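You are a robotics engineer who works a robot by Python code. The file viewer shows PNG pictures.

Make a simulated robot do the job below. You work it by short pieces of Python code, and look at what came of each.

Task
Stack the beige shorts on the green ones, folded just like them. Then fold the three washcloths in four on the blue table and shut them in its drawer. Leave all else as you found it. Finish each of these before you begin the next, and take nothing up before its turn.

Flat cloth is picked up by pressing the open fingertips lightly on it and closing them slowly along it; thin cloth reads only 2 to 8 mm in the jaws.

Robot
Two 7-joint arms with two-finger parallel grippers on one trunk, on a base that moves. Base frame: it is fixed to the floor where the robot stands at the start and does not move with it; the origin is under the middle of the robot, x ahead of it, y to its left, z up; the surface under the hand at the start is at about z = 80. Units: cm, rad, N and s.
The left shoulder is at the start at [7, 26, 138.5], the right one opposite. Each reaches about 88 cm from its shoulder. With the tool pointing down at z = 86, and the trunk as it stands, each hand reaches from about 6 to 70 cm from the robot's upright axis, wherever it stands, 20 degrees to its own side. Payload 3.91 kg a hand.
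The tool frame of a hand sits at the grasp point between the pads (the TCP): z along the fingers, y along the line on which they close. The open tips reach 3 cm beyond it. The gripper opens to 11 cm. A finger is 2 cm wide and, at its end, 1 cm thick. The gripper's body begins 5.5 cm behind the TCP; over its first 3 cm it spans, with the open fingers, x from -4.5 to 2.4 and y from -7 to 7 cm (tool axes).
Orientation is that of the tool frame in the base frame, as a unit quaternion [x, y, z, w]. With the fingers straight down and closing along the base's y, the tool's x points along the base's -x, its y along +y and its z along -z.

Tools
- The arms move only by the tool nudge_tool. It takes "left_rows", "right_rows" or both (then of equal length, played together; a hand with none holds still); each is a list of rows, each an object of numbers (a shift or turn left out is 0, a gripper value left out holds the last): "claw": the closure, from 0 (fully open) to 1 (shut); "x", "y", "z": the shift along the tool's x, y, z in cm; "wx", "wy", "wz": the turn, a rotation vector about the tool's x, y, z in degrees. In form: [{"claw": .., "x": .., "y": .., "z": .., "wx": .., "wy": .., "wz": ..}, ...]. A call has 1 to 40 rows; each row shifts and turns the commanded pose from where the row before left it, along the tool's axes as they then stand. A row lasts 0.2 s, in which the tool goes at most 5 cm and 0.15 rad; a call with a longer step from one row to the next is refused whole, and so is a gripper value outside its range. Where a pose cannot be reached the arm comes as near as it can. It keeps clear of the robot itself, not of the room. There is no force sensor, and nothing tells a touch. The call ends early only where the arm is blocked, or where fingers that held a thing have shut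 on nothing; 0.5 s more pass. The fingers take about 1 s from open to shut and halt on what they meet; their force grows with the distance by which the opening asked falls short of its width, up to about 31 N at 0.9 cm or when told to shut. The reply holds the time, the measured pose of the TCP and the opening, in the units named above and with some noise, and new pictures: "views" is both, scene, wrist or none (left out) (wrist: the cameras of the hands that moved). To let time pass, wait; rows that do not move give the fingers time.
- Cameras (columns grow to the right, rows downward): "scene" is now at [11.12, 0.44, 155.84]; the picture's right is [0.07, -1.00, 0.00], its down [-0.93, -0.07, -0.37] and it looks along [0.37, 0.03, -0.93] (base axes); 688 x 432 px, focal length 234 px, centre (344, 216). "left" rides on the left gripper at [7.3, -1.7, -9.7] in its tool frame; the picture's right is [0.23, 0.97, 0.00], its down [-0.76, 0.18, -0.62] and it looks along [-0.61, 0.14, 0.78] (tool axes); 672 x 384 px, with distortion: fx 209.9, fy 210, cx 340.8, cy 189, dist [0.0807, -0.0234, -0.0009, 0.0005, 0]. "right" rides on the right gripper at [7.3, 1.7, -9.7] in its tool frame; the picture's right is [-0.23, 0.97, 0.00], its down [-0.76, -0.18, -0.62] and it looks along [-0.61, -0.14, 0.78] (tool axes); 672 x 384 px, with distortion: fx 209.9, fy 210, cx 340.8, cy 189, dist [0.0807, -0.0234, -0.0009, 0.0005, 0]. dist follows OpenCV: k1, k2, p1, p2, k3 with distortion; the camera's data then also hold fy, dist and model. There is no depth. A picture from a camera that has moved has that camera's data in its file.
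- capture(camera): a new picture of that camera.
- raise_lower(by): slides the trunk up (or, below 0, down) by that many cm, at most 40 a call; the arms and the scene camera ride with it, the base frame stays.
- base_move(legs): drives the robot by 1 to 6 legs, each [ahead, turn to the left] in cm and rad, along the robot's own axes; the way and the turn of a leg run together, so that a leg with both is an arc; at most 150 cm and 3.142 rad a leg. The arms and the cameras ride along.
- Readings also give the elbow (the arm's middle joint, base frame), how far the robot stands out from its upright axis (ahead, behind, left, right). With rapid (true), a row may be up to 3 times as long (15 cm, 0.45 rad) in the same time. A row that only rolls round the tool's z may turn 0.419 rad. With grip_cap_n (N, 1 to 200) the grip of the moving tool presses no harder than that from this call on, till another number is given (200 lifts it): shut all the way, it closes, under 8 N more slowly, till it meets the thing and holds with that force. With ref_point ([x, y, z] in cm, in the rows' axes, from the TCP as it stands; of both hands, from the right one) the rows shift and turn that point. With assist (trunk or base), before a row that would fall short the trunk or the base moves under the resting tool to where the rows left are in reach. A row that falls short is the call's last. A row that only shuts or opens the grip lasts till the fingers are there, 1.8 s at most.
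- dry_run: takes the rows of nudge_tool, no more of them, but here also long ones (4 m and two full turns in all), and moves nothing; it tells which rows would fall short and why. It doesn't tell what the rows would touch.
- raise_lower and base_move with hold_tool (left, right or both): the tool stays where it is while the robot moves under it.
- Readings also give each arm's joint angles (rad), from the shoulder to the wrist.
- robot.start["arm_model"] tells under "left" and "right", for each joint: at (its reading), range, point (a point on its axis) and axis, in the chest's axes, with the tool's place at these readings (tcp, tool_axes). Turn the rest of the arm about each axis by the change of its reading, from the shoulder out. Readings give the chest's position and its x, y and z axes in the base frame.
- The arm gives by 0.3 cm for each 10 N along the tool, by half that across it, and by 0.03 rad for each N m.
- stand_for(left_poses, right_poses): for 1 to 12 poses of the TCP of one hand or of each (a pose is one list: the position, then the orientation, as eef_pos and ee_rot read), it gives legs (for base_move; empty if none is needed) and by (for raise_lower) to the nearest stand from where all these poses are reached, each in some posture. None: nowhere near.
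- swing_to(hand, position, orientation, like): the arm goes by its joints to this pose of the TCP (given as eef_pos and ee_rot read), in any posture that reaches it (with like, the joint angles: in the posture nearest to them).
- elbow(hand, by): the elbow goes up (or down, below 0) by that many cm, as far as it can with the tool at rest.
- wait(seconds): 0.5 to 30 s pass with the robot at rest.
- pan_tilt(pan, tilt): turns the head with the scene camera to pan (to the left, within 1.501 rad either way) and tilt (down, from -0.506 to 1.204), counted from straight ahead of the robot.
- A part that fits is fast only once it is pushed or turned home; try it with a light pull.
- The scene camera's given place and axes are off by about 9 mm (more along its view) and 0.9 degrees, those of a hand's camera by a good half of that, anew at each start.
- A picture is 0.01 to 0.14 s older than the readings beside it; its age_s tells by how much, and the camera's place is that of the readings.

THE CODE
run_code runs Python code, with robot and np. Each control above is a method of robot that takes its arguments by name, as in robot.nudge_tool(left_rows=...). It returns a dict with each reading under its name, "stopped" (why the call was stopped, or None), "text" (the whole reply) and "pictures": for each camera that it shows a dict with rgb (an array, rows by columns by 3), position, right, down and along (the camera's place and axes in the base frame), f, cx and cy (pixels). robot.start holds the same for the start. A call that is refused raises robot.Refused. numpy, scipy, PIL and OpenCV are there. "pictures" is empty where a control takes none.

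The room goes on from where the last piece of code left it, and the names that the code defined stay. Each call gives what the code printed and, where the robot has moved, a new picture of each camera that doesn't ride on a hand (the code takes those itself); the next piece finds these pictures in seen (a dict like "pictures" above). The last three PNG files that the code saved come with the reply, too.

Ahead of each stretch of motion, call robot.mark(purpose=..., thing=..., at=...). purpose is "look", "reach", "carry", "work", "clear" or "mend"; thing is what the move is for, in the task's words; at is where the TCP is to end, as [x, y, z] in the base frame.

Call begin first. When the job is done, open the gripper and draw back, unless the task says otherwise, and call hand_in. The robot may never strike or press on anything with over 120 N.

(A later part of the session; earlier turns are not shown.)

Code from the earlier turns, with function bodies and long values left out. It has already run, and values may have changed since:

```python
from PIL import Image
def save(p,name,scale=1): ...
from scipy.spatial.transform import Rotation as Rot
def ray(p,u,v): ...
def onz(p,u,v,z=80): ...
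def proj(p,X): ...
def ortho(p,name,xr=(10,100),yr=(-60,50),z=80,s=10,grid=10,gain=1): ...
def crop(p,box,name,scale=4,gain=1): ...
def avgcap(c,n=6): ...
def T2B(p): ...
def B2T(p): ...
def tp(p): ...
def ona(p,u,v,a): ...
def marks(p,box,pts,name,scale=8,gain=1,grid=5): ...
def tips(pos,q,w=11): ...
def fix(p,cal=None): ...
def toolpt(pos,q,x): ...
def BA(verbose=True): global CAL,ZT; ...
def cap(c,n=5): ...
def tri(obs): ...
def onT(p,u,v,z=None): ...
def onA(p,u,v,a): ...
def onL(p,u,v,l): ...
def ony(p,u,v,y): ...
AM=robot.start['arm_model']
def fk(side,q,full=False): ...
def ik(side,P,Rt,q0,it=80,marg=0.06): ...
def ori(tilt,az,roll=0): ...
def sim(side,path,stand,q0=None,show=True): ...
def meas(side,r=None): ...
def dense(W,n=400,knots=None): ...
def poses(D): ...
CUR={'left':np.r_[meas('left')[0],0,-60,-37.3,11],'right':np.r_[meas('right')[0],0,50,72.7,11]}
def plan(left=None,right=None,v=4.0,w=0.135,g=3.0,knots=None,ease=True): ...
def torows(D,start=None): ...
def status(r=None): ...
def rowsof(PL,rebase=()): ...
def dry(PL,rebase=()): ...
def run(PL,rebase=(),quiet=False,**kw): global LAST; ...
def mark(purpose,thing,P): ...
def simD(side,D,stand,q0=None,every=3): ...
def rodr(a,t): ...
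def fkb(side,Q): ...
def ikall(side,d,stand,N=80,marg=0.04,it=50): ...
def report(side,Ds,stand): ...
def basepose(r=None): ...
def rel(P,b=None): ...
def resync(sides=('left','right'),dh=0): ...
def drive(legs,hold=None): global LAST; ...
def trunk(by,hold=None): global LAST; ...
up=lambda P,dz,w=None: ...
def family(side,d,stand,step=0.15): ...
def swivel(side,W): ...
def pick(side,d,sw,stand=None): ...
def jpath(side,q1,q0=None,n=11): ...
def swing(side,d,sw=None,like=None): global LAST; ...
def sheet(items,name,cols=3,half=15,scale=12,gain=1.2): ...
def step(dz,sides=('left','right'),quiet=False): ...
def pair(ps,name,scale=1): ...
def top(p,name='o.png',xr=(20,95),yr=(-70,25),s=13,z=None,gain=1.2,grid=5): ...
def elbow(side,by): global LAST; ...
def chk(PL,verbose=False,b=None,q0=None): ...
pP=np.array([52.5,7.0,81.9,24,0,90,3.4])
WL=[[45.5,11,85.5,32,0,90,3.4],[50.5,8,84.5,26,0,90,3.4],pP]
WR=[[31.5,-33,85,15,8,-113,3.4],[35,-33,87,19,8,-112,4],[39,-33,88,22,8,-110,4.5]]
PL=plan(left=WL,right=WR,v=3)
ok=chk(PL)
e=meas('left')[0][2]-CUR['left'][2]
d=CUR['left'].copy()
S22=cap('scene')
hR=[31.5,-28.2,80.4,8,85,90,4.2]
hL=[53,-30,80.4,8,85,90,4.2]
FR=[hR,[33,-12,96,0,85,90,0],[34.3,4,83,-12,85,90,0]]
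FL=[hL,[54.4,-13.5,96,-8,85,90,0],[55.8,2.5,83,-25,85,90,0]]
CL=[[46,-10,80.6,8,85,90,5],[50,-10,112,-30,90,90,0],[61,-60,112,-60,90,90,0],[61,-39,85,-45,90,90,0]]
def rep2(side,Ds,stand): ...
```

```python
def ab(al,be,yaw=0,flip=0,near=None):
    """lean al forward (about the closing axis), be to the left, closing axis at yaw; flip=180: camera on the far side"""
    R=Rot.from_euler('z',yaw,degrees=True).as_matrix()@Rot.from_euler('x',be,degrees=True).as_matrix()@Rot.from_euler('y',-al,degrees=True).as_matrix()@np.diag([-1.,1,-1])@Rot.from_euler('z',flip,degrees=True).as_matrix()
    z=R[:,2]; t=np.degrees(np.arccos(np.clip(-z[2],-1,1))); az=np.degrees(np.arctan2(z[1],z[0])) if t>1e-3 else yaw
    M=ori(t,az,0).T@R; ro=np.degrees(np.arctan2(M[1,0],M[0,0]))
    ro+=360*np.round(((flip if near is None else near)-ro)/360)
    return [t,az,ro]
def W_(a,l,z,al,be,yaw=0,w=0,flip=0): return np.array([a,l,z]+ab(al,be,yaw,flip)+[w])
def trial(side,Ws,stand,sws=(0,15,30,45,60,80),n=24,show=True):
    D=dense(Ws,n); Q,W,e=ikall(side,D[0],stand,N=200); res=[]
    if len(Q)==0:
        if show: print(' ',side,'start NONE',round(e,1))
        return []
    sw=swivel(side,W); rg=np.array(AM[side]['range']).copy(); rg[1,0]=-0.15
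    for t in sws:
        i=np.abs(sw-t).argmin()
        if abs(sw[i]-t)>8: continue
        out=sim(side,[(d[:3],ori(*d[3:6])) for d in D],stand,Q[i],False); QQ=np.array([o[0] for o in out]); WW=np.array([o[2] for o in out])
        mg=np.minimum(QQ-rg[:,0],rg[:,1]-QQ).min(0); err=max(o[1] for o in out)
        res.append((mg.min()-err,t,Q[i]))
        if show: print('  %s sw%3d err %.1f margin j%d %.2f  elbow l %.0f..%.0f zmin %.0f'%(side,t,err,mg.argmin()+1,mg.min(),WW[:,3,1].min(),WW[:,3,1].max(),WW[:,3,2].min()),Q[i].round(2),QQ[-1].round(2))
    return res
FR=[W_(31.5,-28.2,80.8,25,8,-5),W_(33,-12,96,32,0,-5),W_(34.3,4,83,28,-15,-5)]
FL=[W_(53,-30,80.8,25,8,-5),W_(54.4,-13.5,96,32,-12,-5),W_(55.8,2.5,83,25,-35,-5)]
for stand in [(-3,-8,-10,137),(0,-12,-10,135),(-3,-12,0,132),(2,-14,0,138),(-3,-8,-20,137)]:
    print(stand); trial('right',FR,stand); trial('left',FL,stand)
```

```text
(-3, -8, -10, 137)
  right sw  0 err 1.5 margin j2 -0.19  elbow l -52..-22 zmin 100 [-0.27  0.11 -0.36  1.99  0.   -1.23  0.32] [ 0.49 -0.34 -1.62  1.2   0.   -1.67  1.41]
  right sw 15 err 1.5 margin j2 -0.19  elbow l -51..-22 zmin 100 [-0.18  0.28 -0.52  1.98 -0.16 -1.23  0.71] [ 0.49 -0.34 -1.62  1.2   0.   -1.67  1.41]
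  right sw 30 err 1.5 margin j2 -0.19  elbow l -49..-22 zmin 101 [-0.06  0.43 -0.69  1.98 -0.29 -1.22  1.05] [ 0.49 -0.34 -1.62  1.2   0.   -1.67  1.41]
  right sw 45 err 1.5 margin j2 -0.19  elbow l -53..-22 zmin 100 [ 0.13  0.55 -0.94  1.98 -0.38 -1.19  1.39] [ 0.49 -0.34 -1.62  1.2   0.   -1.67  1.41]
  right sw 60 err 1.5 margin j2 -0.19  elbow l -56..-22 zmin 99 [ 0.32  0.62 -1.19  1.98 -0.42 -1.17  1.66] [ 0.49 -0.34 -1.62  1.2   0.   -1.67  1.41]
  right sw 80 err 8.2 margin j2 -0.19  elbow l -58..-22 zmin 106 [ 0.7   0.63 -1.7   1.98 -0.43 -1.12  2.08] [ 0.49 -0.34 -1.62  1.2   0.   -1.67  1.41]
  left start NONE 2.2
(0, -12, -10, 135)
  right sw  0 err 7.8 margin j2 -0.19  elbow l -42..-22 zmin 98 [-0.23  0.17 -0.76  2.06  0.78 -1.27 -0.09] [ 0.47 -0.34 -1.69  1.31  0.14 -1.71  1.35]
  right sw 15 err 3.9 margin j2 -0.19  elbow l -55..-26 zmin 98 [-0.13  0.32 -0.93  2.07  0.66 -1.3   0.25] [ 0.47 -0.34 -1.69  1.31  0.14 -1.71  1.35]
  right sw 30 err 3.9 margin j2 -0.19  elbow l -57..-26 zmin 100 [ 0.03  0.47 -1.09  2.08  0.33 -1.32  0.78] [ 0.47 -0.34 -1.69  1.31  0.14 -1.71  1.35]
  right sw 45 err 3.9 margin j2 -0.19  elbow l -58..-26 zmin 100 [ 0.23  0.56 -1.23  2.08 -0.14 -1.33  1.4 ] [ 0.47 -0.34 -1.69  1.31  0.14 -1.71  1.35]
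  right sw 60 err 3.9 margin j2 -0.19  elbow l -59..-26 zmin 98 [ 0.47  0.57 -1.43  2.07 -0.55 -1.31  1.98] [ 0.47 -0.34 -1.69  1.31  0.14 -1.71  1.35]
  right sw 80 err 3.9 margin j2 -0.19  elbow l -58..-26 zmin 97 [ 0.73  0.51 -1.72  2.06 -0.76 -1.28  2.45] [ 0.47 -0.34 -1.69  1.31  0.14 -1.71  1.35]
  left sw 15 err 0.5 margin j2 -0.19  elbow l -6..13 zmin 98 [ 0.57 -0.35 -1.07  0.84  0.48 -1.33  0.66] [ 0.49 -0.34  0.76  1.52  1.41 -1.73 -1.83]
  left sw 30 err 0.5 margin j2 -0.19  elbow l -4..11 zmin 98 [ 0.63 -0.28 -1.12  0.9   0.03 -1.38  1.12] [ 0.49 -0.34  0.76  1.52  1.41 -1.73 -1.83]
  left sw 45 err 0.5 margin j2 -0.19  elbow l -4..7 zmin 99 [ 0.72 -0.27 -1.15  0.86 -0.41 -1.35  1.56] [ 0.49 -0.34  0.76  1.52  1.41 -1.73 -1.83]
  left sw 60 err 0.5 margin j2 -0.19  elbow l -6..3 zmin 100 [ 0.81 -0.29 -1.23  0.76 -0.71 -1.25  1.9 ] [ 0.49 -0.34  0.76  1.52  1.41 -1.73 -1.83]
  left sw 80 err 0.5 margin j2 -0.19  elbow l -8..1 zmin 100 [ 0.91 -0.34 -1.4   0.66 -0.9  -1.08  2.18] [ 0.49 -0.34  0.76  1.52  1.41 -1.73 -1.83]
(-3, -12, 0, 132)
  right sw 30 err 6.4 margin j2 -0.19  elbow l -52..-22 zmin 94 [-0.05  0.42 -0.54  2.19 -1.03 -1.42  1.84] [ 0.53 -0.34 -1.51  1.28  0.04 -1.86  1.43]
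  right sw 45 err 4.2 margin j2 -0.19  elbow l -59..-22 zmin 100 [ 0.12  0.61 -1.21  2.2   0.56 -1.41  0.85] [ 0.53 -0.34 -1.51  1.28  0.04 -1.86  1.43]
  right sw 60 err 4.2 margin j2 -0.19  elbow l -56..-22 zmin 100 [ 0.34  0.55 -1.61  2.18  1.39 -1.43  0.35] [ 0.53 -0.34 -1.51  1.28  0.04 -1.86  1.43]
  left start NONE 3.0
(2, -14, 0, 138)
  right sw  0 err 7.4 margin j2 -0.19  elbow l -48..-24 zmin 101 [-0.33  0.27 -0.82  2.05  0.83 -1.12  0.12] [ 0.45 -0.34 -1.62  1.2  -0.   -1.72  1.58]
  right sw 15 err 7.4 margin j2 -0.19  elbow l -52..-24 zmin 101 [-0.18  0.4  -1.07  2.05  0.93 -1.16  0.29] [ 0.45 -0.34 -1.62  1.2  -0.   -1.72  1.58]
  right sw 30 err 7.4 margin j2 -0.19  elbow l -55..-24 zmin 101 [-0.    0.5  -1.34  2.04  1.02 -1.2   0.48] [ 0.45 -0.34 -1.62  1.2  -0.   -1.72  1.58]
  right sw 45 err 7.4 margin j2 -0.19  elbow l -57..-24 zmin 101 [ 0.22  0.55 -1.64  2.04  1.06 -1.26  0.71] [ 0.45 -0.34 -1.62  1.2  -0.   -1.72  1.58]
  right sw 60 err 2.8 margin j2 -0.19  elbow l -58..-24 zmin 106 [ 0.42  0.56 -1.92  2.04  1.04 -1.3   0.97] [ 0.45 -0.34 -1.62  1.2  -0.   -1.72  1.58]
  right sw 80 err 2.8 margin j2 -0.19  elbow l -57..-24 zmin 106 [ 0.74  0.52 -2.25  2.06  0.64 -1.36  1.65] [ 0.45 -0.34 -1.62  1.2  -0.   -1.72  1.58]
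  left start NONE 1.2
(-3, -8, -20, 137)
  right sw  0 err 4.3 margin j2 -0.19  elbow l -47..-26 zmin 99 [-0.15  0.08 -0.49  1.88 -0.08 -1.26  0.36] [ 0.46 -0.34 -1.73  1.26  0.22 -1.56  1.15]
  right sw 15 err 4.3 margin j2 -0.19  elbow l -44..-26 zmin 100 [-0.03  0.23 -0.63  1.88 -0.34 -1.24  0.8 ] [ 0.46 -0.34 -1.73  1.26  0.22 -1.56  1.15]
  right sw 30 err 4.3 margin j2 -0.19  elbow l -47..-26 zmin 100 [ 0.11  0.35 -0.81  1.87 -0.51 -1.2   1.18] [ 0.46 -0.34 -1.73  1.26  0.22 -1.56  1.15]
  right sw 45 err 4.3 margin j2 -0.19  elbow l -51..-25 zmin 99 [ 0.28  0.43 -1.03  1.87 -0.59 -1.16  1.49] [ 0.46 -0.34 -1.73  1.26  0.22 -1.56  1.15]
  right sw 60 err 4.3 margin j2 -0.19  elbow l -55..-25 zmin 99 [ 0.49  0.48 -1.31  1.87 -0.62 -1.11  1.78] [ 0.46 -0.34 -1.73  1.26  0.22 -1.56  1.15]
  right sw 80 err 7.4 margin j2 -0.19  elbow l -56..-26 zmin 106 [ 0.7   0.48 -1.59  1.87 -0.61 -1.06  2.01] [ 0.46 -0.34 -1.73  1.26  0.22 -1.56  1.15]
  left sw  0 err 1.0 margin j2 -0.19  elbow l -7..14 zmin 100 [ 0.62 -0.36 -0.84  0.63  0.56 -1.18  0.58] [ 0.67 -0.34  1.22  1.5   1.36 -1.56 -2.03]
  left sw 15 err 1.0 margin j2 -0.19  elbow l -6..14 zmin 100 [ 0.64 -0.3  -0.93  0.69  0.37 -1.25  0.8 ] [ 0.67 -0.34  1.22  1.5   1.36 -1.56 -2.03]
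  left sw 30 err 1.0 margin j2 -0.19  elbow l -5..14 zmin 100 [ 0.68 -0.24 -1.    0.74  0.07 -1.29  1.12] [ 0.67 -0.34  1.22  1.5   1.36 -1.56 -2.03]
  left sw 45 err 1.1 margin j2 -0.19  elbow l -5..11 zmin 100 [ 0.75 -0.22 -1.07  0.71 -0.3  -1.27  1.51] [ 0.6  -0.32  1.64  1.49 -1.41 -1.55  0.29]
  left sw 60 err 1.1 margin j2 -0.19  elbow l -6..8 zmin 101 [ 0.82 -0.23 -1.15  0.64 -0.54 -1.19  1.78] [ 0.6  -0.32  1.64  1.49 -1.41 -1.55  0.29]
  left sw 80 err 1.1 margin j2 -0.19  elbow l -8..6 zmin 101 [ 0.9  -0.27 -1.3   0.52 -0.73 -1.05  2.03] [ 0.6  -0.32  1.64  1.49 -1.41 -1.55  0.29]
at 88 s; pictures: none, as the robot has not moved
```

```python
def simseq(side,segs,q0):
    """segs: list of (D, standA, standB)"""
    QQ=[];WW=[];E=0;q=q0
    for D,sa,sb in segs:
        for i,d in enumerate(D):
            st_=np.array(sa,float)+(np.array(sb,float)-np.array(sa,float))*i/max(1,len(D)-1)
            (q,e,W),=sim(side,[(d[:3],ori(*d[3:6]))],st_,q,False); QQ.append(q); WW.append(W); E=max(E,e)
    return np.array(QQ),np.array(WW),E
def trial2(side,segs,sws=(0,20,40,60,80),show=True):
    Q,W,e=ikall(side,segs[0][0][0],segs[0][1],N=200); res=[]
    if len(Q)==0:
        if show: print(' ',side,'start NONE',round(e,1))
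        return []
    sw=swivel(side,W); rg=np.array(AM[side]['range']).copy(); rg[1,0]=-0.15
    for t in sws:
        i=np.abs(sw-t).argmin()
        if abs(sw[i]-t)>8: continue
        QQ,WW,err=simseq(side,segs,Q[i]); mg=np.minimum(QQ-rg[:,0],rg[:,1]-QQ).min(0); res.append((mg.min()-err,t,Q[i]))
        if show: print('  %s sw%3d err %.1f margin j%d %.2f  elbow l %.0f..%.0f zmin %.0f'%(side,t,err,mg.argmin()+1,mg.min(),WW[:,3,1].min(),WW[:,3,1].max(),WW[:,3,2].min()),Q[i].round(2),QQ[-1].round(2))
    return res
FR=[W_(31.5,-28.2,80.8,25,8,-5),W_(32,-24,91,36,8,-5),W_(33,-12,95,45,8,-5),W_(34,0,91,38,0,-5),W_(34.3,4,83,30,-8,-5)]
FL=[W_(53,-30,80.8,28,6,-5),W_(53.5,-25.5,91,40,-8,-5),W_(54.4,-13.5,95,45,-20,-5),W_(55.4,-1.5,91,40,-28,-5),W_(55.8,2.5,83,30,-35,-5)]
def segs(F,A,B): return [(dense(F[:3],10),A,A),(np.tile(F[2],(8,1)),A,B),(dense(F[2:],10),B,B)]
for A,hb in [((2,-7,-28,137),12),((-3,-7,-26,135),14),((-5,-8,-24,131),14)]:
    B=(A[0],A[1],hb,A[3]); print(A,hb); trial2('right',segs(FR,A,B)); trial2('left',segs(FL,A,B))
```

```text
(2, -7, -28, 137) 12
  right sw  0 err 4.0 margin j2 -0.02  elbow l -54..-23 zmin 99 [-0.17  0.11 -0.54  1.92 -0.21 -1.25  0.4 ] [ 0.47 -0.04 -1.59  1.58  0.   -1.89  1.78]
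  right sw 20 err 4.0 margin j4 0.06  elbow l -55..-23 zmin 99 [ 0.    0.29 -0.75  1.91 -0.46 -1.22  0.92] [ 0.47 -0.04 -1.59  1.58  0.   -1.89  1.78]
  right sw 40 err 4.0 margin j4 0.06  elbow l -54..-23 zmin 99 [ 0.23  0.41 -1.05  1.9  -0.57 -1.16  1.35] [ 0.47 -0.04 -1.59  1.58  0.   -1.89  1.78]
  right sw 60 err 4.0 margin j4 0.06  elbow l -54..-23 zmin 99 [ 0.5   0.47 -1.39  1.9  -0.59 -1.1   1.7 ] [ 0.47 -0.04 -1.59  1.58  0.   -1.89  1.78]
  right sw 80 err 4.0 margin j4 0.06  elbow l -57..-23 zmin 99 [ 0.84  0.41 -1.86  1.91 -0.52 -1.03  2.08] [ 0.47 -0.04 -1.59  1.58  0.   -1.89  1.78]
  left sw  0 err 0.0 margin j2 -0.12  elbow l -6..28 zmin 102 [ 0.46 -0.27 -0.9   0.93  1.04 -1.23  0.27] [ 0.42  0.16 -0.64  1.29 -0.76 -0.56  1.32]
  left sw 20 err 0.0 margin j2 0.01  elbow l -3..28 zmin 102 [ 0.51 -0.14 -1.08  1.04  0.73 -1.4   0.69] [ 0.42  0.16 -0.64  1.29 -0.76 -0.56  1.32]
  left sw 40 err 0.0 margin j2 0.13  elbow l -1..36 zmin 107 [ 0.6  -0.02 -1.1   1.13 -0.2  -1.47  1.59] [ 0.89  0.34 -1.63  1.35 -0.3  -0.27  2.  ]
  left sw 60 err 0.0 margin j2 0.02  elbow l -4..33 zmin 107 [ 0.75 -0.05 -1.18  1.   -0.87 -1.35  2.28] [ 1.2   0.22 -2.29  1.37  0.07 -0.23  2.45]
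  left sw 80 err 0.6 margin j2 0.02  elbow l -7..33 zmin 106 [ 0.89 -0.1  -1.43  0.9  -1.1  -1.13  2.67] [ 1.2   0.22 -2.29  1.37  0.07 -0.23  2.45]
(-3, -7, -26, 135) 14
  right sw  0 err 3.1 margin j4 0.06  elbow l -50..-23 zmin 97 [-0.06  0.06 -0.49  1.87 -0.38 -1.32  0.55] [ 0.5   0.01 -1.46  1.61  0.01 -1.89  1.68]
  right sw 20 err 3.1 margin j4 0.06  elbow l -46..-23 zmin 97 [ 0.09  0.2  -0.64  1.86 -0.73 -1.27  1.1 ] [ 0.5   0.01 -1.46  1.61  0.01 -1.89  1.68]
  right sw 40 err 3.1 margin j4 0.06  elbow l -48..-23 zmin 97 [ 0.31  0.33 -0.93  1.84 -0.86 -1.18  1.56] [ 0.5   0.01 -1.46  1.61  0.01 -1.89  1.68]
  right sw 60 err 3.1 margin j4 0.06  elbow l -53..-23 zmin 97 [ 0.57  0.4  -1.29  1.85 -0.84 -1.08  1.89] [ 0.5   0.01 -1.46  1.61  0.01 -1.89  1.68]
  right sw 80 err 3.1 margin j4 0.06  elbow l -55..-23 zmin 97 [ 0.76  0.4  -1.56  1.85 -0.78 -1.02  2.09] [ 0.5   0.01 -1.46  1.61  0.01 -1.89  1.68]
  left sw  0 err 0.0 margin j2 -0.15  elbow l -7..20 zmin 100 [ 0.55 -0.28 -0.81  0.86  0.89 -1.21  0.31] [ 0.41 -0.26  0.08  1.07 -0.79 -0.96  0.58]
  left sw 20 err 0.0 margin j2 -0.08  elbow l -4..21 zmin 101 [ 0.58 -0.15 -0.97  0.97  0.55 -1.37  0.73] [ 0.44 -0.17 -0.08  1.06 -0.83 -0.85  0.77]
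  left sw 40 err 0.0 margin j2 0.07  elbow l -2..31 zmin 106 [ 0.67 -0.06 -1.02  1.02 -0.23 -1.41  1.5 ] [ 0.73  0.17 -1.06  1.11 -0.65 -0.32  1.61]
  left sw 60 err 0.0 margin j2 0.05  elbow l -4..34 zmin 107 [ 0.82 -0.07 -1.14  0.9  -0.78 -1.28  2.1 ] [ 1.01  0.22 -1.71  1.16 -0.33 -0.13  2.09]
  left sw 80 err 0.0 margin j2 0.02  elbow l -6..34 zmin 109 [ 0.93 -0.1  -1.34  0.81 -0.98 -1.1   2.42] [ 1.11  0.19 -1.94  1.17 -0.2  -0.09  2.26]
(-5, -8, -24, 131) 14
  right sw  0 err 4.1 margin j2 -0.08  elbow l -37..-23 zmin 93 [ 0.02 -0.04 -0.31  1.92 -1.05 -1.45  1.08] [ 0.53 -0.01 -1.38  1.66 -0.   -1.95  1.6 ]
  right sw 40 err 4.3 margin j2 -0.02  elbow l -54..-23 zmin 93 [ 0.39  0.24 -0.83  1.88 -1.4  -1.23  2.02] [ 0.53 -0.01 -1.38  1.66 -0.   -1.95  1.6 ]
  right sw 60 err 4.3 margin j2 -0.02  elbow l -54..-23 zmin 93 [ 0.62  0.33 -1.18  1.9  -1.25 -1.11  2.24] [ 0.53 -0.01 -1.38  1.66 -0.   -1.95  1.6 ]
  right sw 80 err 4.3 margin j2 -0.02  elbow l -55..-23 zmin 93 [ 0.86  0.36 -1.53  1.91 -1.08 -1.01  2.42] [ 0.53 -0.01 -1.38  1.66 -0.   -1.95  1.6 ]
  left sw  0 err 0.0 margin j2 -0.19  elbow l -8..17 zmin 96 [ 0.6  -0.29 -0.81  0.91  1.   -1.29  0.15] [ 0.48 -0.3   0.18  1.11 -0.86 -1.07  0.61]
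  left sw 20 err 0.0 margin j2 -0.19  elbow l -4..19 zmin 96 [ 0.63 -0.15 -0.96  1.04  0.61 -1.45  0.62] [ 0.48 -0.3   0.18  1.11 -0.86 -1.07  0.61]
  left sw 40 err 0.0 margin j2 0.03  elbow l -2..27 zmin 100 [ 0.71 -0.06 -0.94  1.08 -0.39 -1.48  1.54] [ 0.67  0.09 -0.68  1.1  -0.87 -0.51  1.42]
  left sw 60 err 0.0 margin j2 0.07  elbow l -4..33 zmin 100 [ 0.88 -0.08 -1.07  0.92 -0.96 -1.31  2.18] [ 0.93  0.23 -1.33  1.17 -0.6  -0.22  1.88]
  left sw 80 err 0.0 margin j2 0.05  elbow l -6..33 zmin 100 [ 0.98 -0.1  -1.26  0.85 -1.11 -1.14  2.43] [ 0.93  0.23 -1.34  1.17 -0.6  -0.21  1.9 ]
at 88 s; pictures: none, as the robot has not moved
```

```python
def Rab(al,be,yaw,flip=0):
    al,be,yaw=np.broadcast_arrays(al,be,yaw); sh=al.shape
    R=Rot.from_euler('ZXY',np.stack([yaw.ravel(),be.ravel(),-al.ravel()],1),degrees=True).as_matrix()@(np.diag([-1.,1,-1])@Rot.from_euler('z',flip,degrees=True).as_matrix())
    return R.reshape(sh+(3,3))
def bsim(side,TIP,RR,ST,Q0,it0=25,it=4):
    """TIP (N,K,3), RR (N,K,3,3), ST (N,K,4), Q0 (N,7) -> joints, points, errors"""
    N,K=TIP.shape[:2]; rg=np.array(AM[side]['range']); lo=rg[:,0]+0.02; hi=rg[:,1]-0.02; Q=np.clip(Q0,lo,hi); QQ=[];WW=[];EE=[]
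    for k in range(K):
        Rb=Rot.from_euler('z',ST[:,k,2:3],degrees=True).as_matrix(); o=ST[:,k][:,[0,1,3]]
        P=np.einsum('nji,nj->ni',Rb,TIP[:,k]-3*RR[:,k,:,2]-o); Rt=Rb.transpose(0,2,1)@RR[:,k]
        for j in range((it0 if k==0 else it)+1):
            p,Rr,pts,axs=fkb(side,Q); M=Rt@Rr.transpose(0,2,1)
            ev=0.5*np.stack([M[:,2,1]-M[:,1,2],M[:,0,2]-M[:,2,0],M[:,1,0]-M[:,0,1]],1) if k else Rot.from_matrix(M).as_rotvec()
            e=np.c_[P-p,20*ev]
            if j==(it0 if k==0 else it): break
            J=np.concatenate([np.cross(axs,p[:,None]-pts),20*axs],2).transpose(0,2,1)
            dq=np.einsum('nji,nj->ni',J,np.linalg.solve(J@J.transpose(0,2,1)+1.0*np.eye(6),e[...,None])[...,0])
            dq*=np.minimum(1,0.35/(np.abs(dq).max(1)+1e-9))[:,None]; Q=np.clip(Q+dq,lo,hi)
        QQ.append(Q); WW.append(np.einsum('nij,nkj->nki',Rb,pts)+o[:,None]); EE.append(np.linalg.norm(e,axis=1))
    return np.stack(QQ,1),np.stack(WW,1),np.stack(EE,1)
def armcost(side,Q,W,E,ST):
    rg=np.array(AM[side]['range']).copy(); rg[1,0]=-0.2; mg=np.minimum(Q-rg[:,0],rg[:,1]-Q)
    c=(np.maximum(0,0.25-mg)**2).sum(2).max(1)*100+E.max(1)*5
    c+=np.maximum(0,-52-W[:,:,3,1].min(1))**2*0.05+np.maximum(0,90-W[:,:,3,2].min(1))**2*0.1+np.maximum(0,-58-W[:,:,4:6,1].min((1,2)))**2*0.2
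    c+=np.maximum(0,np.abs(np.diff(Q,axis=1)).max((1,2))-0.25)*5
    d=np.linalg.norm(W[:,:,4:6,:2]-ST[:,:,None,:2],axis=3).min((1,2)); c+=np.maximum(0,22-d)**2*0.1
    return c
def cem(f,x0,s0,lo,hi,n=160,it=25,seed=0):
    rg=np.random.default_rng(seed); m=np.array(x0,float); s=np.array(s0,float); best=(1e9,None)
    for i in range(it):
        X=np.clip(m+s*rg.standard_normal((n,len(m))),lo,hi)
        if best[1] is not None: X[0]=best[1]
        c=f(X); o=np.argsort(c)[:n//8]; best=(c[o[0]],X[o[0]].copy()); m=0.2*m+0.8*X[o].mean(0); s=0.3*s+0.7*X[o].std(0)+0.01*np.array(s0)
    return best
def lin(K,ts,kn=None):
    """K (N,m,...) knots -> linear resample"""
    m=K.shape[1]; i=np.clip(np.floor(ts).astype(int),0,m-2); f=(ts-i).reshape((1,-1)+(1,)*(K.ndim-2)); return K[:,i]*(1-f)+K[:,i+1]*f
PR=np.array([[31.5,-28.2,80.8],[32,-24,91],[33,-12,95],[33,-12,95],[34,0,91],[34.3,4,83]]); PLf=np.array([[53,-30,80.8],[53.5,-25.5,91],[54.4,-13.5,95],[54.4,-13.5,95],[55.4,-1.5,91],[55.8,2.5,83]])
ts=np.linspace(0,5,21)
def f2(X,out=False):
    N=len(X); a0,l0,hA,hB,z=X[:,:5].T; ST=lin(np.stack([np.stack([a0,l0,h,z],1) for h in (hA,hA,hA,hB,hB,hB)],1),ts); c=np.abs(hB-hA)*0.01; res={}
    for side,Pp,o in (('right',PR,5),('left',PLf,12)):
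        a1,a2,b2,a3,b3,y2,j3=X[:,o:o+7].T; b1=np.full(N,8.); y=np.full(N,-5.)
        O=lin(np.stack([np.stack(v,1) for v in ((a1,b1,y),((a1+a2)/2,(b1+b2)/2,(y+y2)/2),(a2,b2,y2),(a2,b2,y2),((a2+a3)/2,(b2+b3)/2,y2),(a3,b3,y2))],1),ts)
        Q0=np.tile([0.5,0.2,-1,1.5,-0.5,-1.1,1.3],(N,1))+j3[:,None]*np.array([0.35,0.15,-0.5,0,-0.25,0.1,0.6])
        Q,W,E=bsim(side,lin(np.tile(Pp,(N,1,1)),ts),Rab(O[...,0],O[...,1],O[...,2]),ST,Q0); res[side]=(Q,W,E)
        c+=armcost(side,Q,W,E,ST)+0.02*np.maximum(0,b3+25)+0.002*(a1-10)**2*(a1>10)+0.002*(y2+5)**2
    c+=np.maximum(0,15-np.linalg.norm(res['left'][1][:,:,5]-res['right'][1][:,:,5],axis=2).min(1))**2
    c+=np.maximum(0,31-np.hypot(30-a0,14-l0))**2
    return res if out else c
import time; t0=time.time()
x0=[-3,-3,-30,8,137, 10,20,15,15,10,-5,0.5, 30,40,-10,30,-25,-5,0.3]; s0=[4,3,6,8,4, 10,12,12,12,15,8,0.7, 8,10,12,10,12,8,0.7]
lo=[-20,-5,-55,-30,124, -10,-10,-40,-10,-45,-30,-1.5, 0,0,-50,0,-55,-30,-1.5]; hi=[8,10,0,30,142.5, 35,55,45,50,35,25,2.5, 40,60,30,50,20,25,2.5]
for seed in (0,1):
    c,x=cem(f2,x0,s0,lo,hi,seed=seed); print(round(c,2),x.round(1),time.time()-t0)
    for s,(Q,W,E) in f2(x[None],True).items(): print(s,E.max().round(2),'\n',np.c_[Q[0,::4],W[0,::4,3]].round(2))
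```

```text
1.23 [-4.40e+00 -4.90e+00 -3.87e+01 -3.20e+00  1.38e+02  1.00e+01  2.82e+01
  4.21e+01  2.77e+01  1.27e+01 -2.60e+00  1.00e+00  1.55e+01  3.85e+01
 -7.30e+00  2.68e+01 -3.10e+01 -4.60e+00  1.00e-01] 3.7786338329315186
right 0.0 
 [[ 8.0000e-01  6.0000e-02 -1.3900e+00  1.3100e+00 -1.1400e+00 -7.1000e-01
   1.9100e+00  6.7800e+00 -4.6230e+01  1.1201e+02]
 [ 7.7000e-01  1.9000e-01 -1.2200e+00  1.6900e+00 -1.1600e+00 -6.1000e-01
   2.0600e+00  3.2600e+00 -4.9850e+01  1.1183e+02]
 [ 5.8000e-01  1.1000e-01 -1.2000e+00  1.7900e+00 -8.6000e-01 -6.5000e-01
   1.9500e+00  8.2000e-01 -4.4200e+01  1.0692e+02]
 [ 2.3000e-01  6.4000e-01 -9.8000e-01  2.2400e+00 -4.2000e-01 -8.8000e-01
   1.9000e+00  8.8700e+00 -5.2070e+01  1.0727e+02]
 [ 3.6000e-01  2.4000e-01 -1.2600e+00  1.9700e+00 -1.1000e-01 -1.2900e+00
   1.5900e+00  1.4830e+01 -3.7940e+01  1.0327e+02]
 [ 4.8000e-01  3.0000e-02 -1.5100e+00  1.5900e+00  1.0000e-02 -1.3500e+00
   1.6000e+00  1.8810e+01 -3.0390e+01  1.0444e+02]]
left 0.0 
 [[ 6.7000e-01  4.0000e-02 -6.3000e-01  8.8000e-01 -6.1000e-01 -1.4000e+00
   1.6700e+00  3.7010e+01 -5.2500e+00  1.0997e+02]
 [ 4.5000e-01  1.5000e-01 -4.1000e-01  1.5700e+00 -8.0000e-01 -1.6900e+00
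   1.7400e+00  3.4690e+01  2.6600e+00  1.0533e+02]
 [ 1.8000e-01  4.3000e-01 -3.1000e-01  2.0500e+00 -8.3000e-01 -1.6000e+00
   1.8500e+00  3.3700e+01  1.6950e+01  1.0429e+02]
 [ 8.2000e-01  5.0000e-02 -1.1700e+00  1.4500e+00 -7.4000e-01 -1.2800e+00
   1.9600e+00  3.2430e+01  1.8080e+01  1.1298e+02]
 [ 7.2000e-01  3.9000e-01 -1.0700e+00  1.5800e+00 -7.1000e-01 -8.9000e-01
   1.9400e+00  2.9580e+01  3.1170e+01  1.1197e+02]
 [ 6.4000e-01  4.5000e-01 -1.0600e+00  1.3100e+00 -5.6000e-01 -4.1000e-01
   1.7700e+00  2.7040e+01  3.3550e+01  1.1071e+02]]
1.16 [-2.000e+00 -3.200e+00 -4.190e+01 -4.600e+00  1.401e+02  9.800e+00
  2.750e+01  4.280e+01  2.480e+01  8.800e+00 -2.000e+00  1.000e+00
  1.460e+01  4.300e+01 -9.300e+00  2.730e+01 -3.470e+01 -3.600e+00
  1.000e-01] 7.59454083442688
right 0.0 
 [[ 7.9000e-01  7.0000e-02 -1.4400e+00  1.2800e+00 -1.0700e+00 -6.8000e-01
   1.8200e+00  6.2800e+00 -4.5090e+01  1.1362e+02]
 [ 7.7000e-01  2.1000e-01 -1.2700e+00  1.6600e+00 -1.1000e+00 -5.5000e-01
   1.9600e+00  2.3300e+00 -4.8890e+01  1.1370e+02]
 [ 5.8000e-01  1.5000e-01 -1.2400e+00  1.7600e+00 -8.3000e-01 -5.5000e-01
   1.8900e+00 -0.0000e+00 -4.3540e+01  1.0892e+02]
 [ 1.8000e-01  6.9000e-01 -1.0200e+00  2.2200e+00 -3.2000e-01 -7.8000e-01
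   1.8100e+00  8.2400e+00 -5.2260e+01  1.1008e+02]
 [ 3.0000e-01  2.6000e-01 -1.2500e+00  1.9700e+00 -1.4000e-01 -1.2700e+00
   1.5600e+00  1.4350e+01 -3.7490e+01  1.0478e+02]
 [ 4.2000e-01  3.0000e-02 -1.4900e+00  1.5700e+00 -3.0000e-02 -1.3800e+00
   1.5400e+00  1.8700e+01 -2.9070e+01  1.0560e+02]]
left 0.0 
 [[ 6.3000e-01  4.0000e-02 -6.3000e-01  8.8000e-01 -5.6000e-01 -1.3900e+00
   1.6900e+00  3.8640e+01 -5.0000e+00  1.1110e+02]
 [ 4.2000e-01  2.3000e-01 -5.6000e-01  1.6000e+00 -6.7000e-01 -1.6600e+00
   1.8300e+00  3.8290e+01  4.8200e+00  1.0721e+02]
 [ 3.8000e-01  6.9000e-01 -8.9000e-01  2.0600e+00 -6.6000e-01 -1.6200e+00
   2.3100e+00  4.5380e+01  1.9280e+01  1.1243e+02]
 [ 9.4000e-01  6.0000e-02 -1.5200e+00  1.4800e+00 -6.6000e-01 -1.2600e+00
   2.3000e+00  3.7710e+01  1.8980e+01  1.1796e+02]
 [ 9.7000e-01  4.5000e-01 -1.6600e+00  1.6500e+00 -3.6000e-01 -8.4000e-01
   2.2500e+00  3.7130e+01  3.3560e+01  1.1991e+02]
 [ 8.6000e-01  5.2000e-01 -1.6900e+00  1.3600e+00 -1.5000e-01 -2.9000e-01
   2.1500e+00  3.4120e+01  3.6080e+01  1.1739e+02]]
at 88 s; pictures: none, as the robot has not moved
```

```python
np.set_printoptions(suppress=True,linewidth=170)
x=np.array([-3.5,-5.2,-40,-5,141.4, 10,28,42,26,11,-3,1.0, 15,40,-8,27,-33,-5,0.1]); print(f2(x[None]))
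for s,(Q,W,E) in f2(x[None],True).items(): print(s,E.max().round(2),'\n',np.c_[Q[0,::4],W[0,::4,3]].round(2))
def torel(P,b):
    P=np.array(P,float); h=np.radians(b[2]); d=P[:2]-b[:2]
    return np.r_[d[0]*np.cos(h)+d[1]*np.sin(h),-d[0]*np.sin(h)+d[1]*np.cos(h),P[2],P[3],P[4]-b[2],P[5],P[6]]
A=np.array([-3.5,-5.2,-40,141.4])
tL=rel(torel(W_(52,-27,88,20,6,-5,4.4),A)); print(tL)
PL=plan(left=[[55,11.5,85,24,8,80,3.6],tL]); ok=chk(PL); dry(PL)
```

```text
[1.71823657]
right 0.0 
 [[  0.76   0.04  -1.43   1.22  -1.02  -0.7    1.79   6.3  -45.35 114.11]
 [  0.73   0.18  -1.27   1.62  -1.05  -0.61   1.93   2.32 -49.3  113.87]
 [  0.54   0.12  -1.25   1.72  -0.75  -0.61   1.83  -0.29 -43.78 109.34]
 [  0.21   0.61  -1.07   2.14  -0.26  -0.82   1.76   7.78 -51.88 109.91]
 [  0.31   0.2   -1.31   1.87   0.04  -1.22   1.43  13.17 -37.4  105.83]
 [  0.4   -0.03  -1.5    1.45   0.14  -1.28   1.41  16.52 -28.96 106.79]]
left 0.0 
 [[  0.65   0.05  -0.67   0.82  -0.52  -1.32   1.64  37.45  -5.76 112.62]
 [  0.42   0.24  -0.56   1.56  -0.66  -1.59   1.76  36.86   4.49 108.65]
 [  0.34   0.71  -0.83   2.02  -0.57  -1.5    2.13  42.64  20.09 113.75]
 [  0.84   0.12  -1.36   1.47  -0.55  -1.22   1.99  34.4   19.27 116.54]
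 [  0.77   0.48  -1.32   1.59  -0.47  -0.79   1.98  31.91  32.59 116.92]
 [  0.69   0.51  -1.32   1.26  -0.35  -0.26   1.88  29.56  33.95 115.3 ]]
[64.24913895 11.71161154 88.         20.84525786 53.56173647 17.08241435  4.4       ]
left n 18 err 0.0 elbow l 13..19 zmin 103 end [ 35.  13. 110.] wrist lmin 0 amax 60 camz 93.1 j2min -0.06 margin j5 0.06 qend [ 0.51 -0.06 -0.71  1.13  1.41 -1.48 -0.14]
rows 18
every row is in reach
at 88 s; pictures: scene
```

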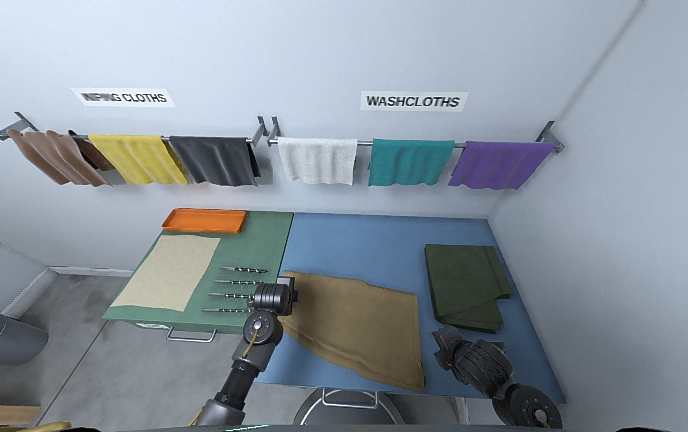

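```python
gL=W_(53,-30,80.6,15,8,-5,4.4); gR=W_(31.5,-28.2,80.6,10,8,-5,4.4)
mark('reach','beige shorts',gL)
PL=plan(left=[[55,11,85,25,0,85,3.8],[58,10,89,26,0,70,4.4]]); chk(PL); run(PL,quiet=True)
drive([[-13.6,np.radians(-42.6)]])
S23=cap('scene'); top(S23,xr=(20,80),yr=(-50,30),s=16)
for s,d,sws in (('left',up(gL,5),(45,55)),('right',up(gR,5),(60,70))):
    for sw in sws:
        q,s_=pick(s,d,sw); print(s,round(s_),q.round(2))
    jpath(s,q,n=7)
```

```text
left n 4 err 0.0 elbow l 17..17 zmin 103 end [ 19.  17. 104.] wrist lmin 9 amax 48 camz 93.1 j2min 0.03 margin j2 0.44 qend [ 0.06  0.05 -0.42  1.8   0.54 -1.38 -1.39]
left tip [ 45.52 -24.24  88.99] err [0. 0. 0.] rot [ 0. -0.  0.] w 4.22 elb [ 22.   8. 104.] q [ 0.06  0.06 -0.44  1.8   0.53 -1.39 -1.37]
right tip [  2.51 -43.13  87.97] err [0. 0. 0.] rot [-0.  0. -0.] w 4.58 elb [-33. -27. 108.] q [-0.5   0.25 -0.1   2.24 -0.42 -1.31 -1.33]
base [-4.2 -5.2] -39.9 chest z 141.44 t 92.1 stopped None
left 45 [ 0.71  0.08 -0.61  0.9  -0.97 -1.4   2.01]
left 55 [ 0.77  0.09 -0.72  0.84 -1.09 -1.3   2.18]
tip [ 45.5 -24.2  89. ] cam [ 43.1 -12.2  99.4] wr [ 38.4 -17.8 108.8] elb [ 22.6   7.6 103.8]
tip [ 46.4 -28.9  88. ] cam [ 41.9 -17.   97.9] wr [ 39.5 -22.8 108. ] elb [ 25.9   4.8 104.7]
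tip [ 47.  -32.3  86.8] cam [ 40.4 -21.4  96.6] wr [ 40.3 -26.9 107.1] elb [ 29.2   2.1 106. ]
tip [ 47.8 -34.2  85.7] cam [ 39.1 -25.1  95.7] wr [ 41.4 -30.  106.3] elb [ 32.3  -0.5 107.9]
tip [ 49.  -34.4  84.8] cam [ 38.5 -28.1  95.4] wr [ 42.8 -31.9 105.8] elb [ 35.2  -2.9 110.2]
tip [ 50.7 -32.9  84.7] cam [ 39.1 -30.5  95.6] wr [ 44.7 -32.7 105.8] elb [ 37.9  -5.1 112.9]
tip [ 53.  -30.   85.6] cam [ 41.2 -32.2  96.3] wr [ 47.1 -32.5 106.6] elb [ 40.4  -7.1 116. ]
right 60 [ 0.71  0.02 -1.2   1.32 -1.27 -0.85  1.85]
right 70 [ 0.81  0.04 -1.38  1.34 -1.2  -0.73  1.96]
tip [  2.5 -43.1  88. ] cam [ -5.5 -47.7 101.1] wr [ -4.2 -38.4 108.4] elb [-32.6 -27.2 107.7]
tip [ 14.2 -37.6  87.5] cam [  2.7 -43.1  97.4] wr [  3.9 -36.1 106.9] elb [-25.7 -30.5 104.9]
tip [ 23.3 -31.2  88.5] cam [ 10.1 -37.3  95.6] wr [ 11.1 -33.3 106.7] elb [-18.5 -34.  103.8]
tip [ 28.9 -25.4  89.2] cam [ 15.3 -31.5  95.2] wr [ 16.9 -30.5 106.9] elb [-11.4 -37.6 104.5]
tip [ 31.3 -21.8  88.7] cam [ 17.9 -27.4  95.7] wr [ 21.2 -28.6 107. ] elb [ -4.6 -41.  106.8]
tip [ 31.7 -22.5  87. ] cam [ 19.2 -25.9  96.6] wr [ 24.5 -28.5 106.9] elb [  1.6 -44.  110.6]
tip [ 31.5 -28.2  85.6] cam [ 21.  -27.3  97.8] wr [ 27.4 -30.9 107.1] elb [  7.  -46.5 115.7]
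at 92 s; pictures: scene, o.png
```

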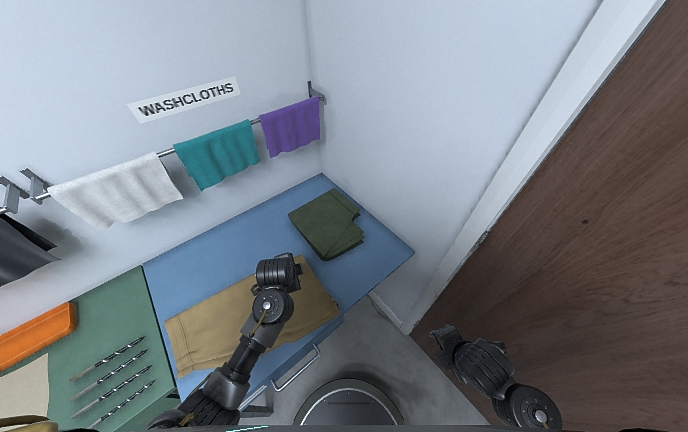

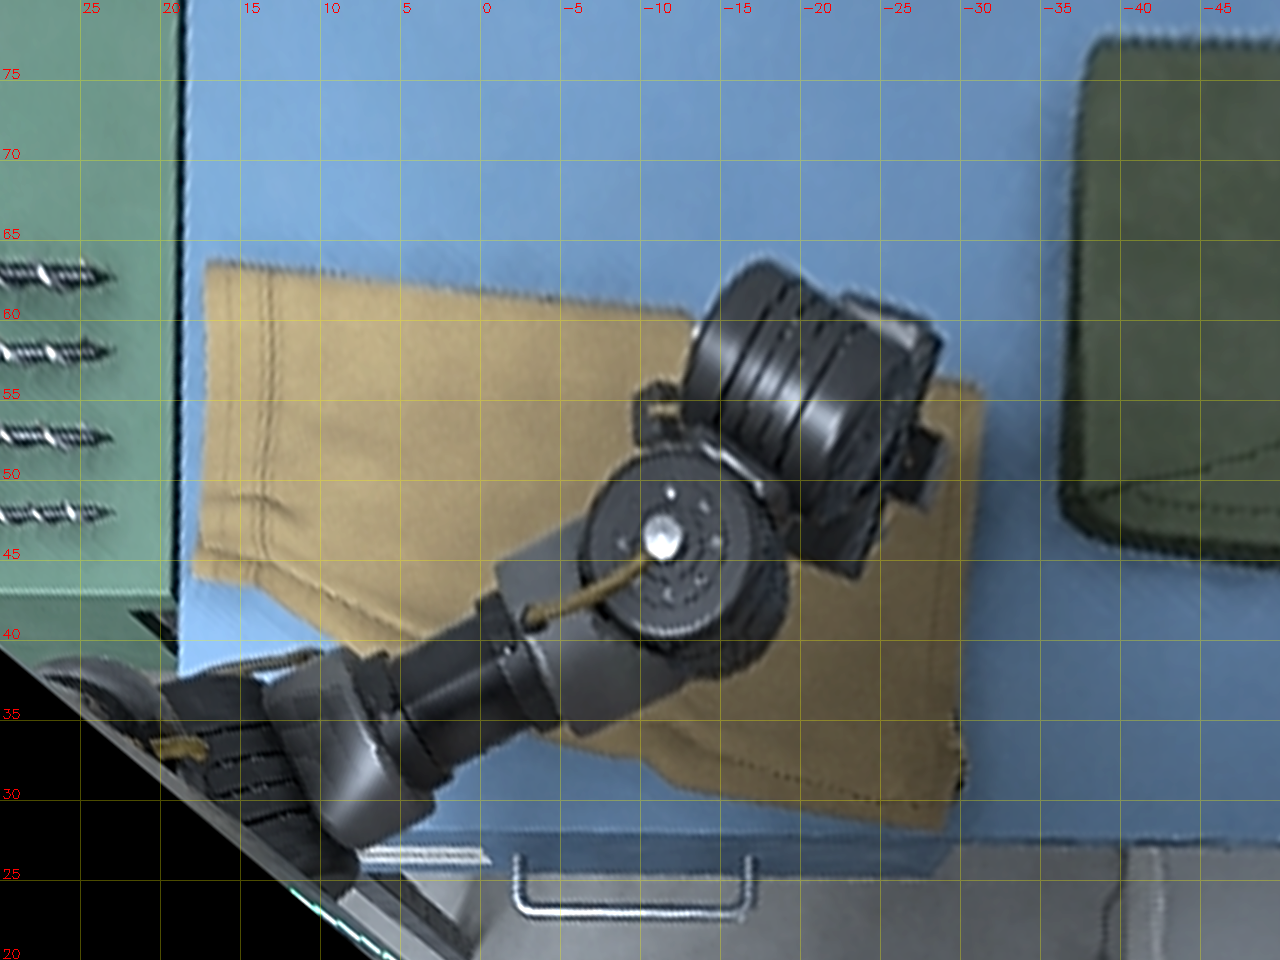

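```python
mark('reach','beige shorts',gL); swing('left',up(gL,5.5),38)
mark('reach','beige shorts',gR); swing('right',up(gR,4.5),66)
L24=cap('left'); R24=cap('right')
a=ortho(tp(fix(L24)),None,xr=(44,62),yr=(-39,-22),s=38,z=80.6,grid=2); b=ortho(tp(fix(R24)),None,xr=(24,42),yr=(-37,-20),s=38,z=80.6,grid=2,gain=1.5)
Image.fromarray(np.hstack([a,b])).save('o.png'); pair([L24,R24],'a.png')
```

```text
left tip [ 53.05 -29.99  86.11] err [0.05 0.01 0.01] rot [-0.1 -0.1 -0. ] w 4.22 elb [ 38.  -5. 113.] q [ 0.65  0.07 -0.53  0.98 -0.82 -1.48  1.82]
right tip [  2.44 -43.1   87.99] err [-0.06  0.04  0.02] rot [-0.  0. -0.] w 4.58 elb [-33. -27. 108.] q [-0.5   0.25 -0.11  2.24 -0.41 -1.31 -1.34]
base [-4.1 -5.2] -39.9 chest z 141.48 t 96.0 stopped None
left tip [ 53.03 -30.03  86.1 ] err [ 0.03 -0.03  0.  ] rot [-0.1 -0.1 -0.1] w 4.22 elb [ 38.  -5. 113.] q [ 0.65  0.06 -0.53  0.98 -0.82 -1.48  1.82]
right tip [ 31.47 -28.28  85.08] err [-0.03 -0.08 -0.02] rot [0.1 0.1 0.2] w 4.58 elb [  6. -46. 114.] q [ 0.75  0.03 -1.28  1.31 -1.22 -0.79  1.87]
base [-4.1 -5.2] -39.9 chest z 141.45 t 99.8 stopped None
at 100 s; pictures: scene, o.png, a.png
```

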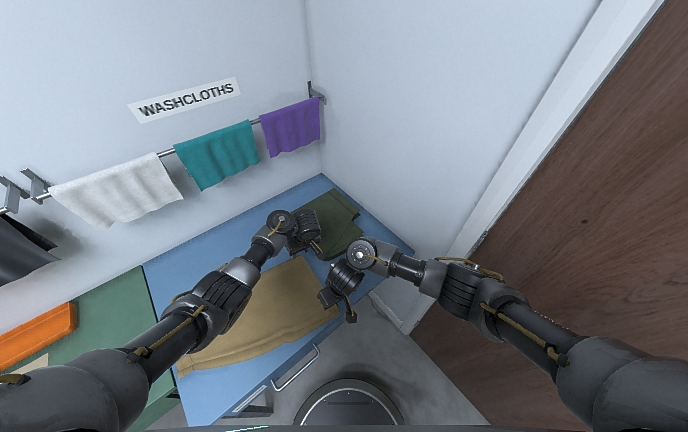

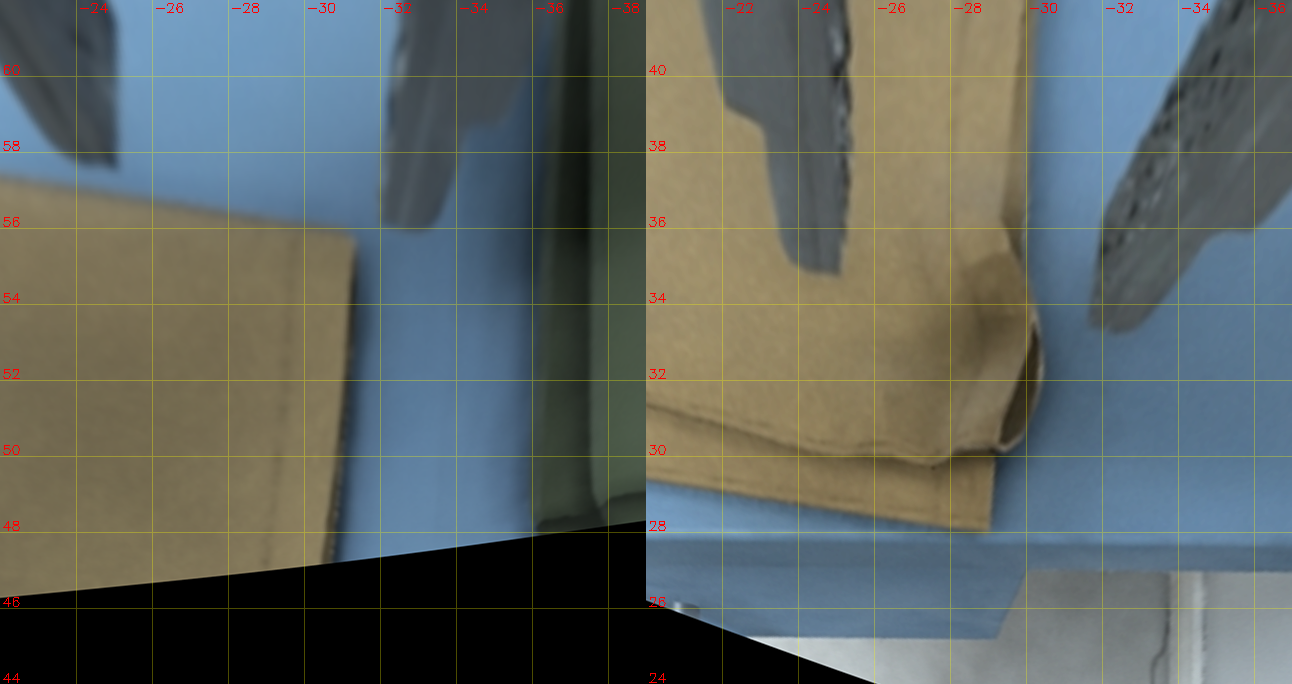

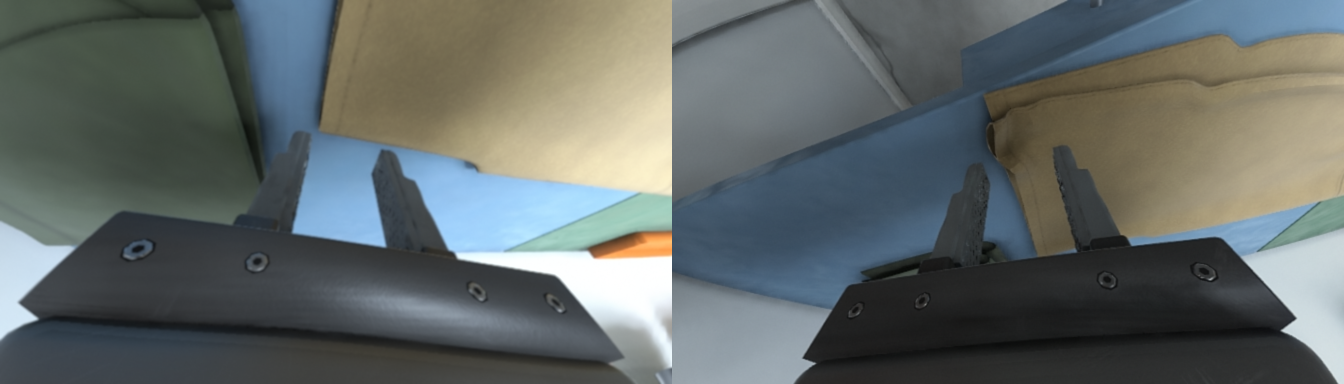

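```python
ZTAB=79.9
def t1way(inner,yaw,sg,w0,h,al,flip=0,press=0.12,bmax=17,wend=0.0,ws=None):
    """inner: (a,l) of the pinning pad; sg=+1 if the cloth lies on the +y side of the closing axis; returns waypoints from open to shut"""
    out=[]
    for w in (list(np.arange(w0,0.9,-0.5)) if ws is None else ws)+[wend]:
        we=max(w,h); be=sg*min(np.degrees(np.arcsin(min(1,h/(we+0.3)))),bmax); R=Rab(np.array(al),np.array(be),np.array(yaw))
        c=np.array([inner[0],inner[1],ZTAB+h-press+np.sin(np.radians(abs(al)))])-sg*we/2*R[:,1]
        out.append(np.r_[c,ab(al,be,yaw,flip),w])
    return out
TL=t1way((53.6,-27.2),-5,1,4.9,0.68,15); TR=t1way((31.5,-25.8),-5,1,4.9,0.68,10)
print(np.array(TL).round(2))
PL=plan(left=[up(TL[0],1.6),TL[0]],right=[up(TR[0],1.6),TR[0]],v=2); ok=chk(PL)
PL2=plan(left=[TL[0]]+TL[1:],right=[TR[0]]+TR[1:],g=0.6); chk(PL2); dry(PL2)
```

```text
[[ 53.39 -29.62  80.4   16.74  21.01  27.     4.9 ]
 [ 53.41 -29.37  80.4   17.11  23.37  29.46   4.4 ]
 [ 53.43 -29.12  80.4   17.6   26.14  32.37   3.9 ]
 [ 53.45 -28.86  80.41  18.29  29.45  35.84   3.4 ]
 [ 53.48 -28.61  80.41  19.29  33.42  40.04   2.9 ]
 [ 53.5  -28.36  80.42  20.81  38.23  45.16   2.4 ]
 [ 53.52 -28.11  80.44  22.52  42.5   49.75   1.9 ]
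 [ 53.54 -27.87  80.51  22.52  42.5   49.75   1.4 ]
 [ 53.57 -27.52  80.62  22.52  42.5   49.75   0.  ]]
left n 4 err 0.0 elbow l -6..-5 zmin 113 end [ 38.  -6. 114.] wrist lmin -32 amax 49 camz 91.2 j2min 0.06 margin j2 0.47 qend [ 0.69  0.07 -0.73  0.76 -0.63 -1.24  1.77]
right n 4 err 0.0 elbow l -45..-44 zmin 113 end [  5. -44. 113.] wrist lmin -37 amax 28 camz 92.5 j2min 0.02 margin j5 0.28 qend [ 0.71  0.02 -1.35  1.18 -1.02 -0.76  1.7 ]
left n 11 err 0.0 elbow l -9..-5 zmin 113 end [ 38.  -9. 115.] wrist lmin -34 amax 49 camz 90.6 j2min 0.00 margin j2 0.40 qend [ 0.74  0.02 -0.76  0.62 -0.64 -1.33  1.74]
right n 11 err 0.0 elbow l -45..-44 zmin 113 end [  4. -45. 113.] wrist lmin -39 amax 28 camz 92.4 j2min 0.02 margin j5 0.32 qend [ 0.68  0.04 -1.3   1.16 -0.99 -0.61  1.64]
rows 11
every row is in reach
at 100 s; pictures: scene
```

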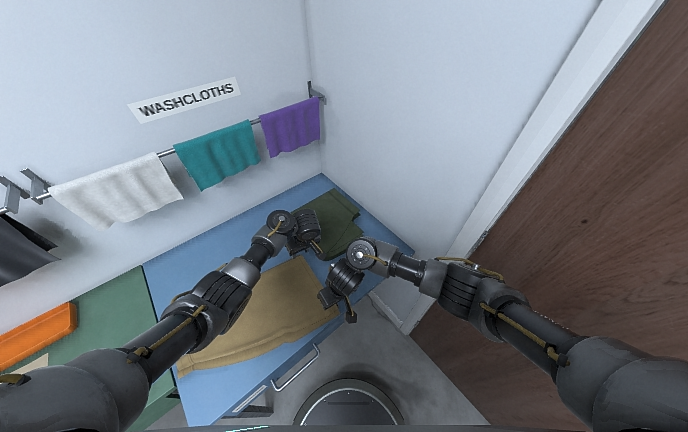

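```python
run(PL)
La=cap('left',2); Ra=cap('right',2)
run(plan(left=TL[1:],right=TR[1:],g=0.55,ease=False))
Lb=cap('left',2); Rb=cap('right',2)
def zoom4(ps,name,box=(260,80,440,220),gains=(1.1,1.6),scale=3.7):
    ims=[marks(p,box,[],None,scale,gains[0] if p['cam']=='left' else gains[1],0) for p in ps]; w,h=ims[0].size
    im=Image.new('RGB',(w*min(2,len(ims)),h*((len(ims)+1)//2)))
    for i,x in enumerate(ims): im.paste(x,(w*(i%2),h*(i//2)))
    im.save(name)
zoom4([La,Ra,Lb,Rb],'a.png')
```

```text
left tip [ 53.43 -29.65  80.64] err [ 0.04 -0.03  0.24] rot [-0.2 -0.3  0.1] w 4.81 elb [ 38.  -6. 114.] q [ 0.69  0.07 -0.73  0.77 -0.61 -1.24  1.75]
right tip [ 31.34 -28.2   80.59] err [0.05 0.02 0.28] rot [-0.4 -0.   0.1] w 4.9 elb [  5. -44. 113.] q [ 0.71  0.02 -1.34  1.17 -1.02 -0.77  1.7 ]
base [-4.1 -5.2] -39.9 chest z 141.48 t 101.0 stopped None
left tip [ 53.59 -27.55  80.72] err [ 0.02 -0.02  0.1 ] rot [-0.2 -0.1 -0. ] w 0.72 elb [ 38.  -8. 115.] q [ 0.73  0.02 -0.75  0.64 -0.61 -1.34  1.71]
right tip [ 31.57 -26.03  80.81] err [0.1  0.1  0.28] rot [ 0.4 -0.3  0. ] w 0.34 elb [  4. -45. 112.] q [ 0.68  0.04 -1.28  1.17 -1.   -0.61  1.64]
base [-4.1 -5.2] -39.9 chest z 141.45 t 103.7 stopped None
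at 104 s; pictures: scene, a.png
```

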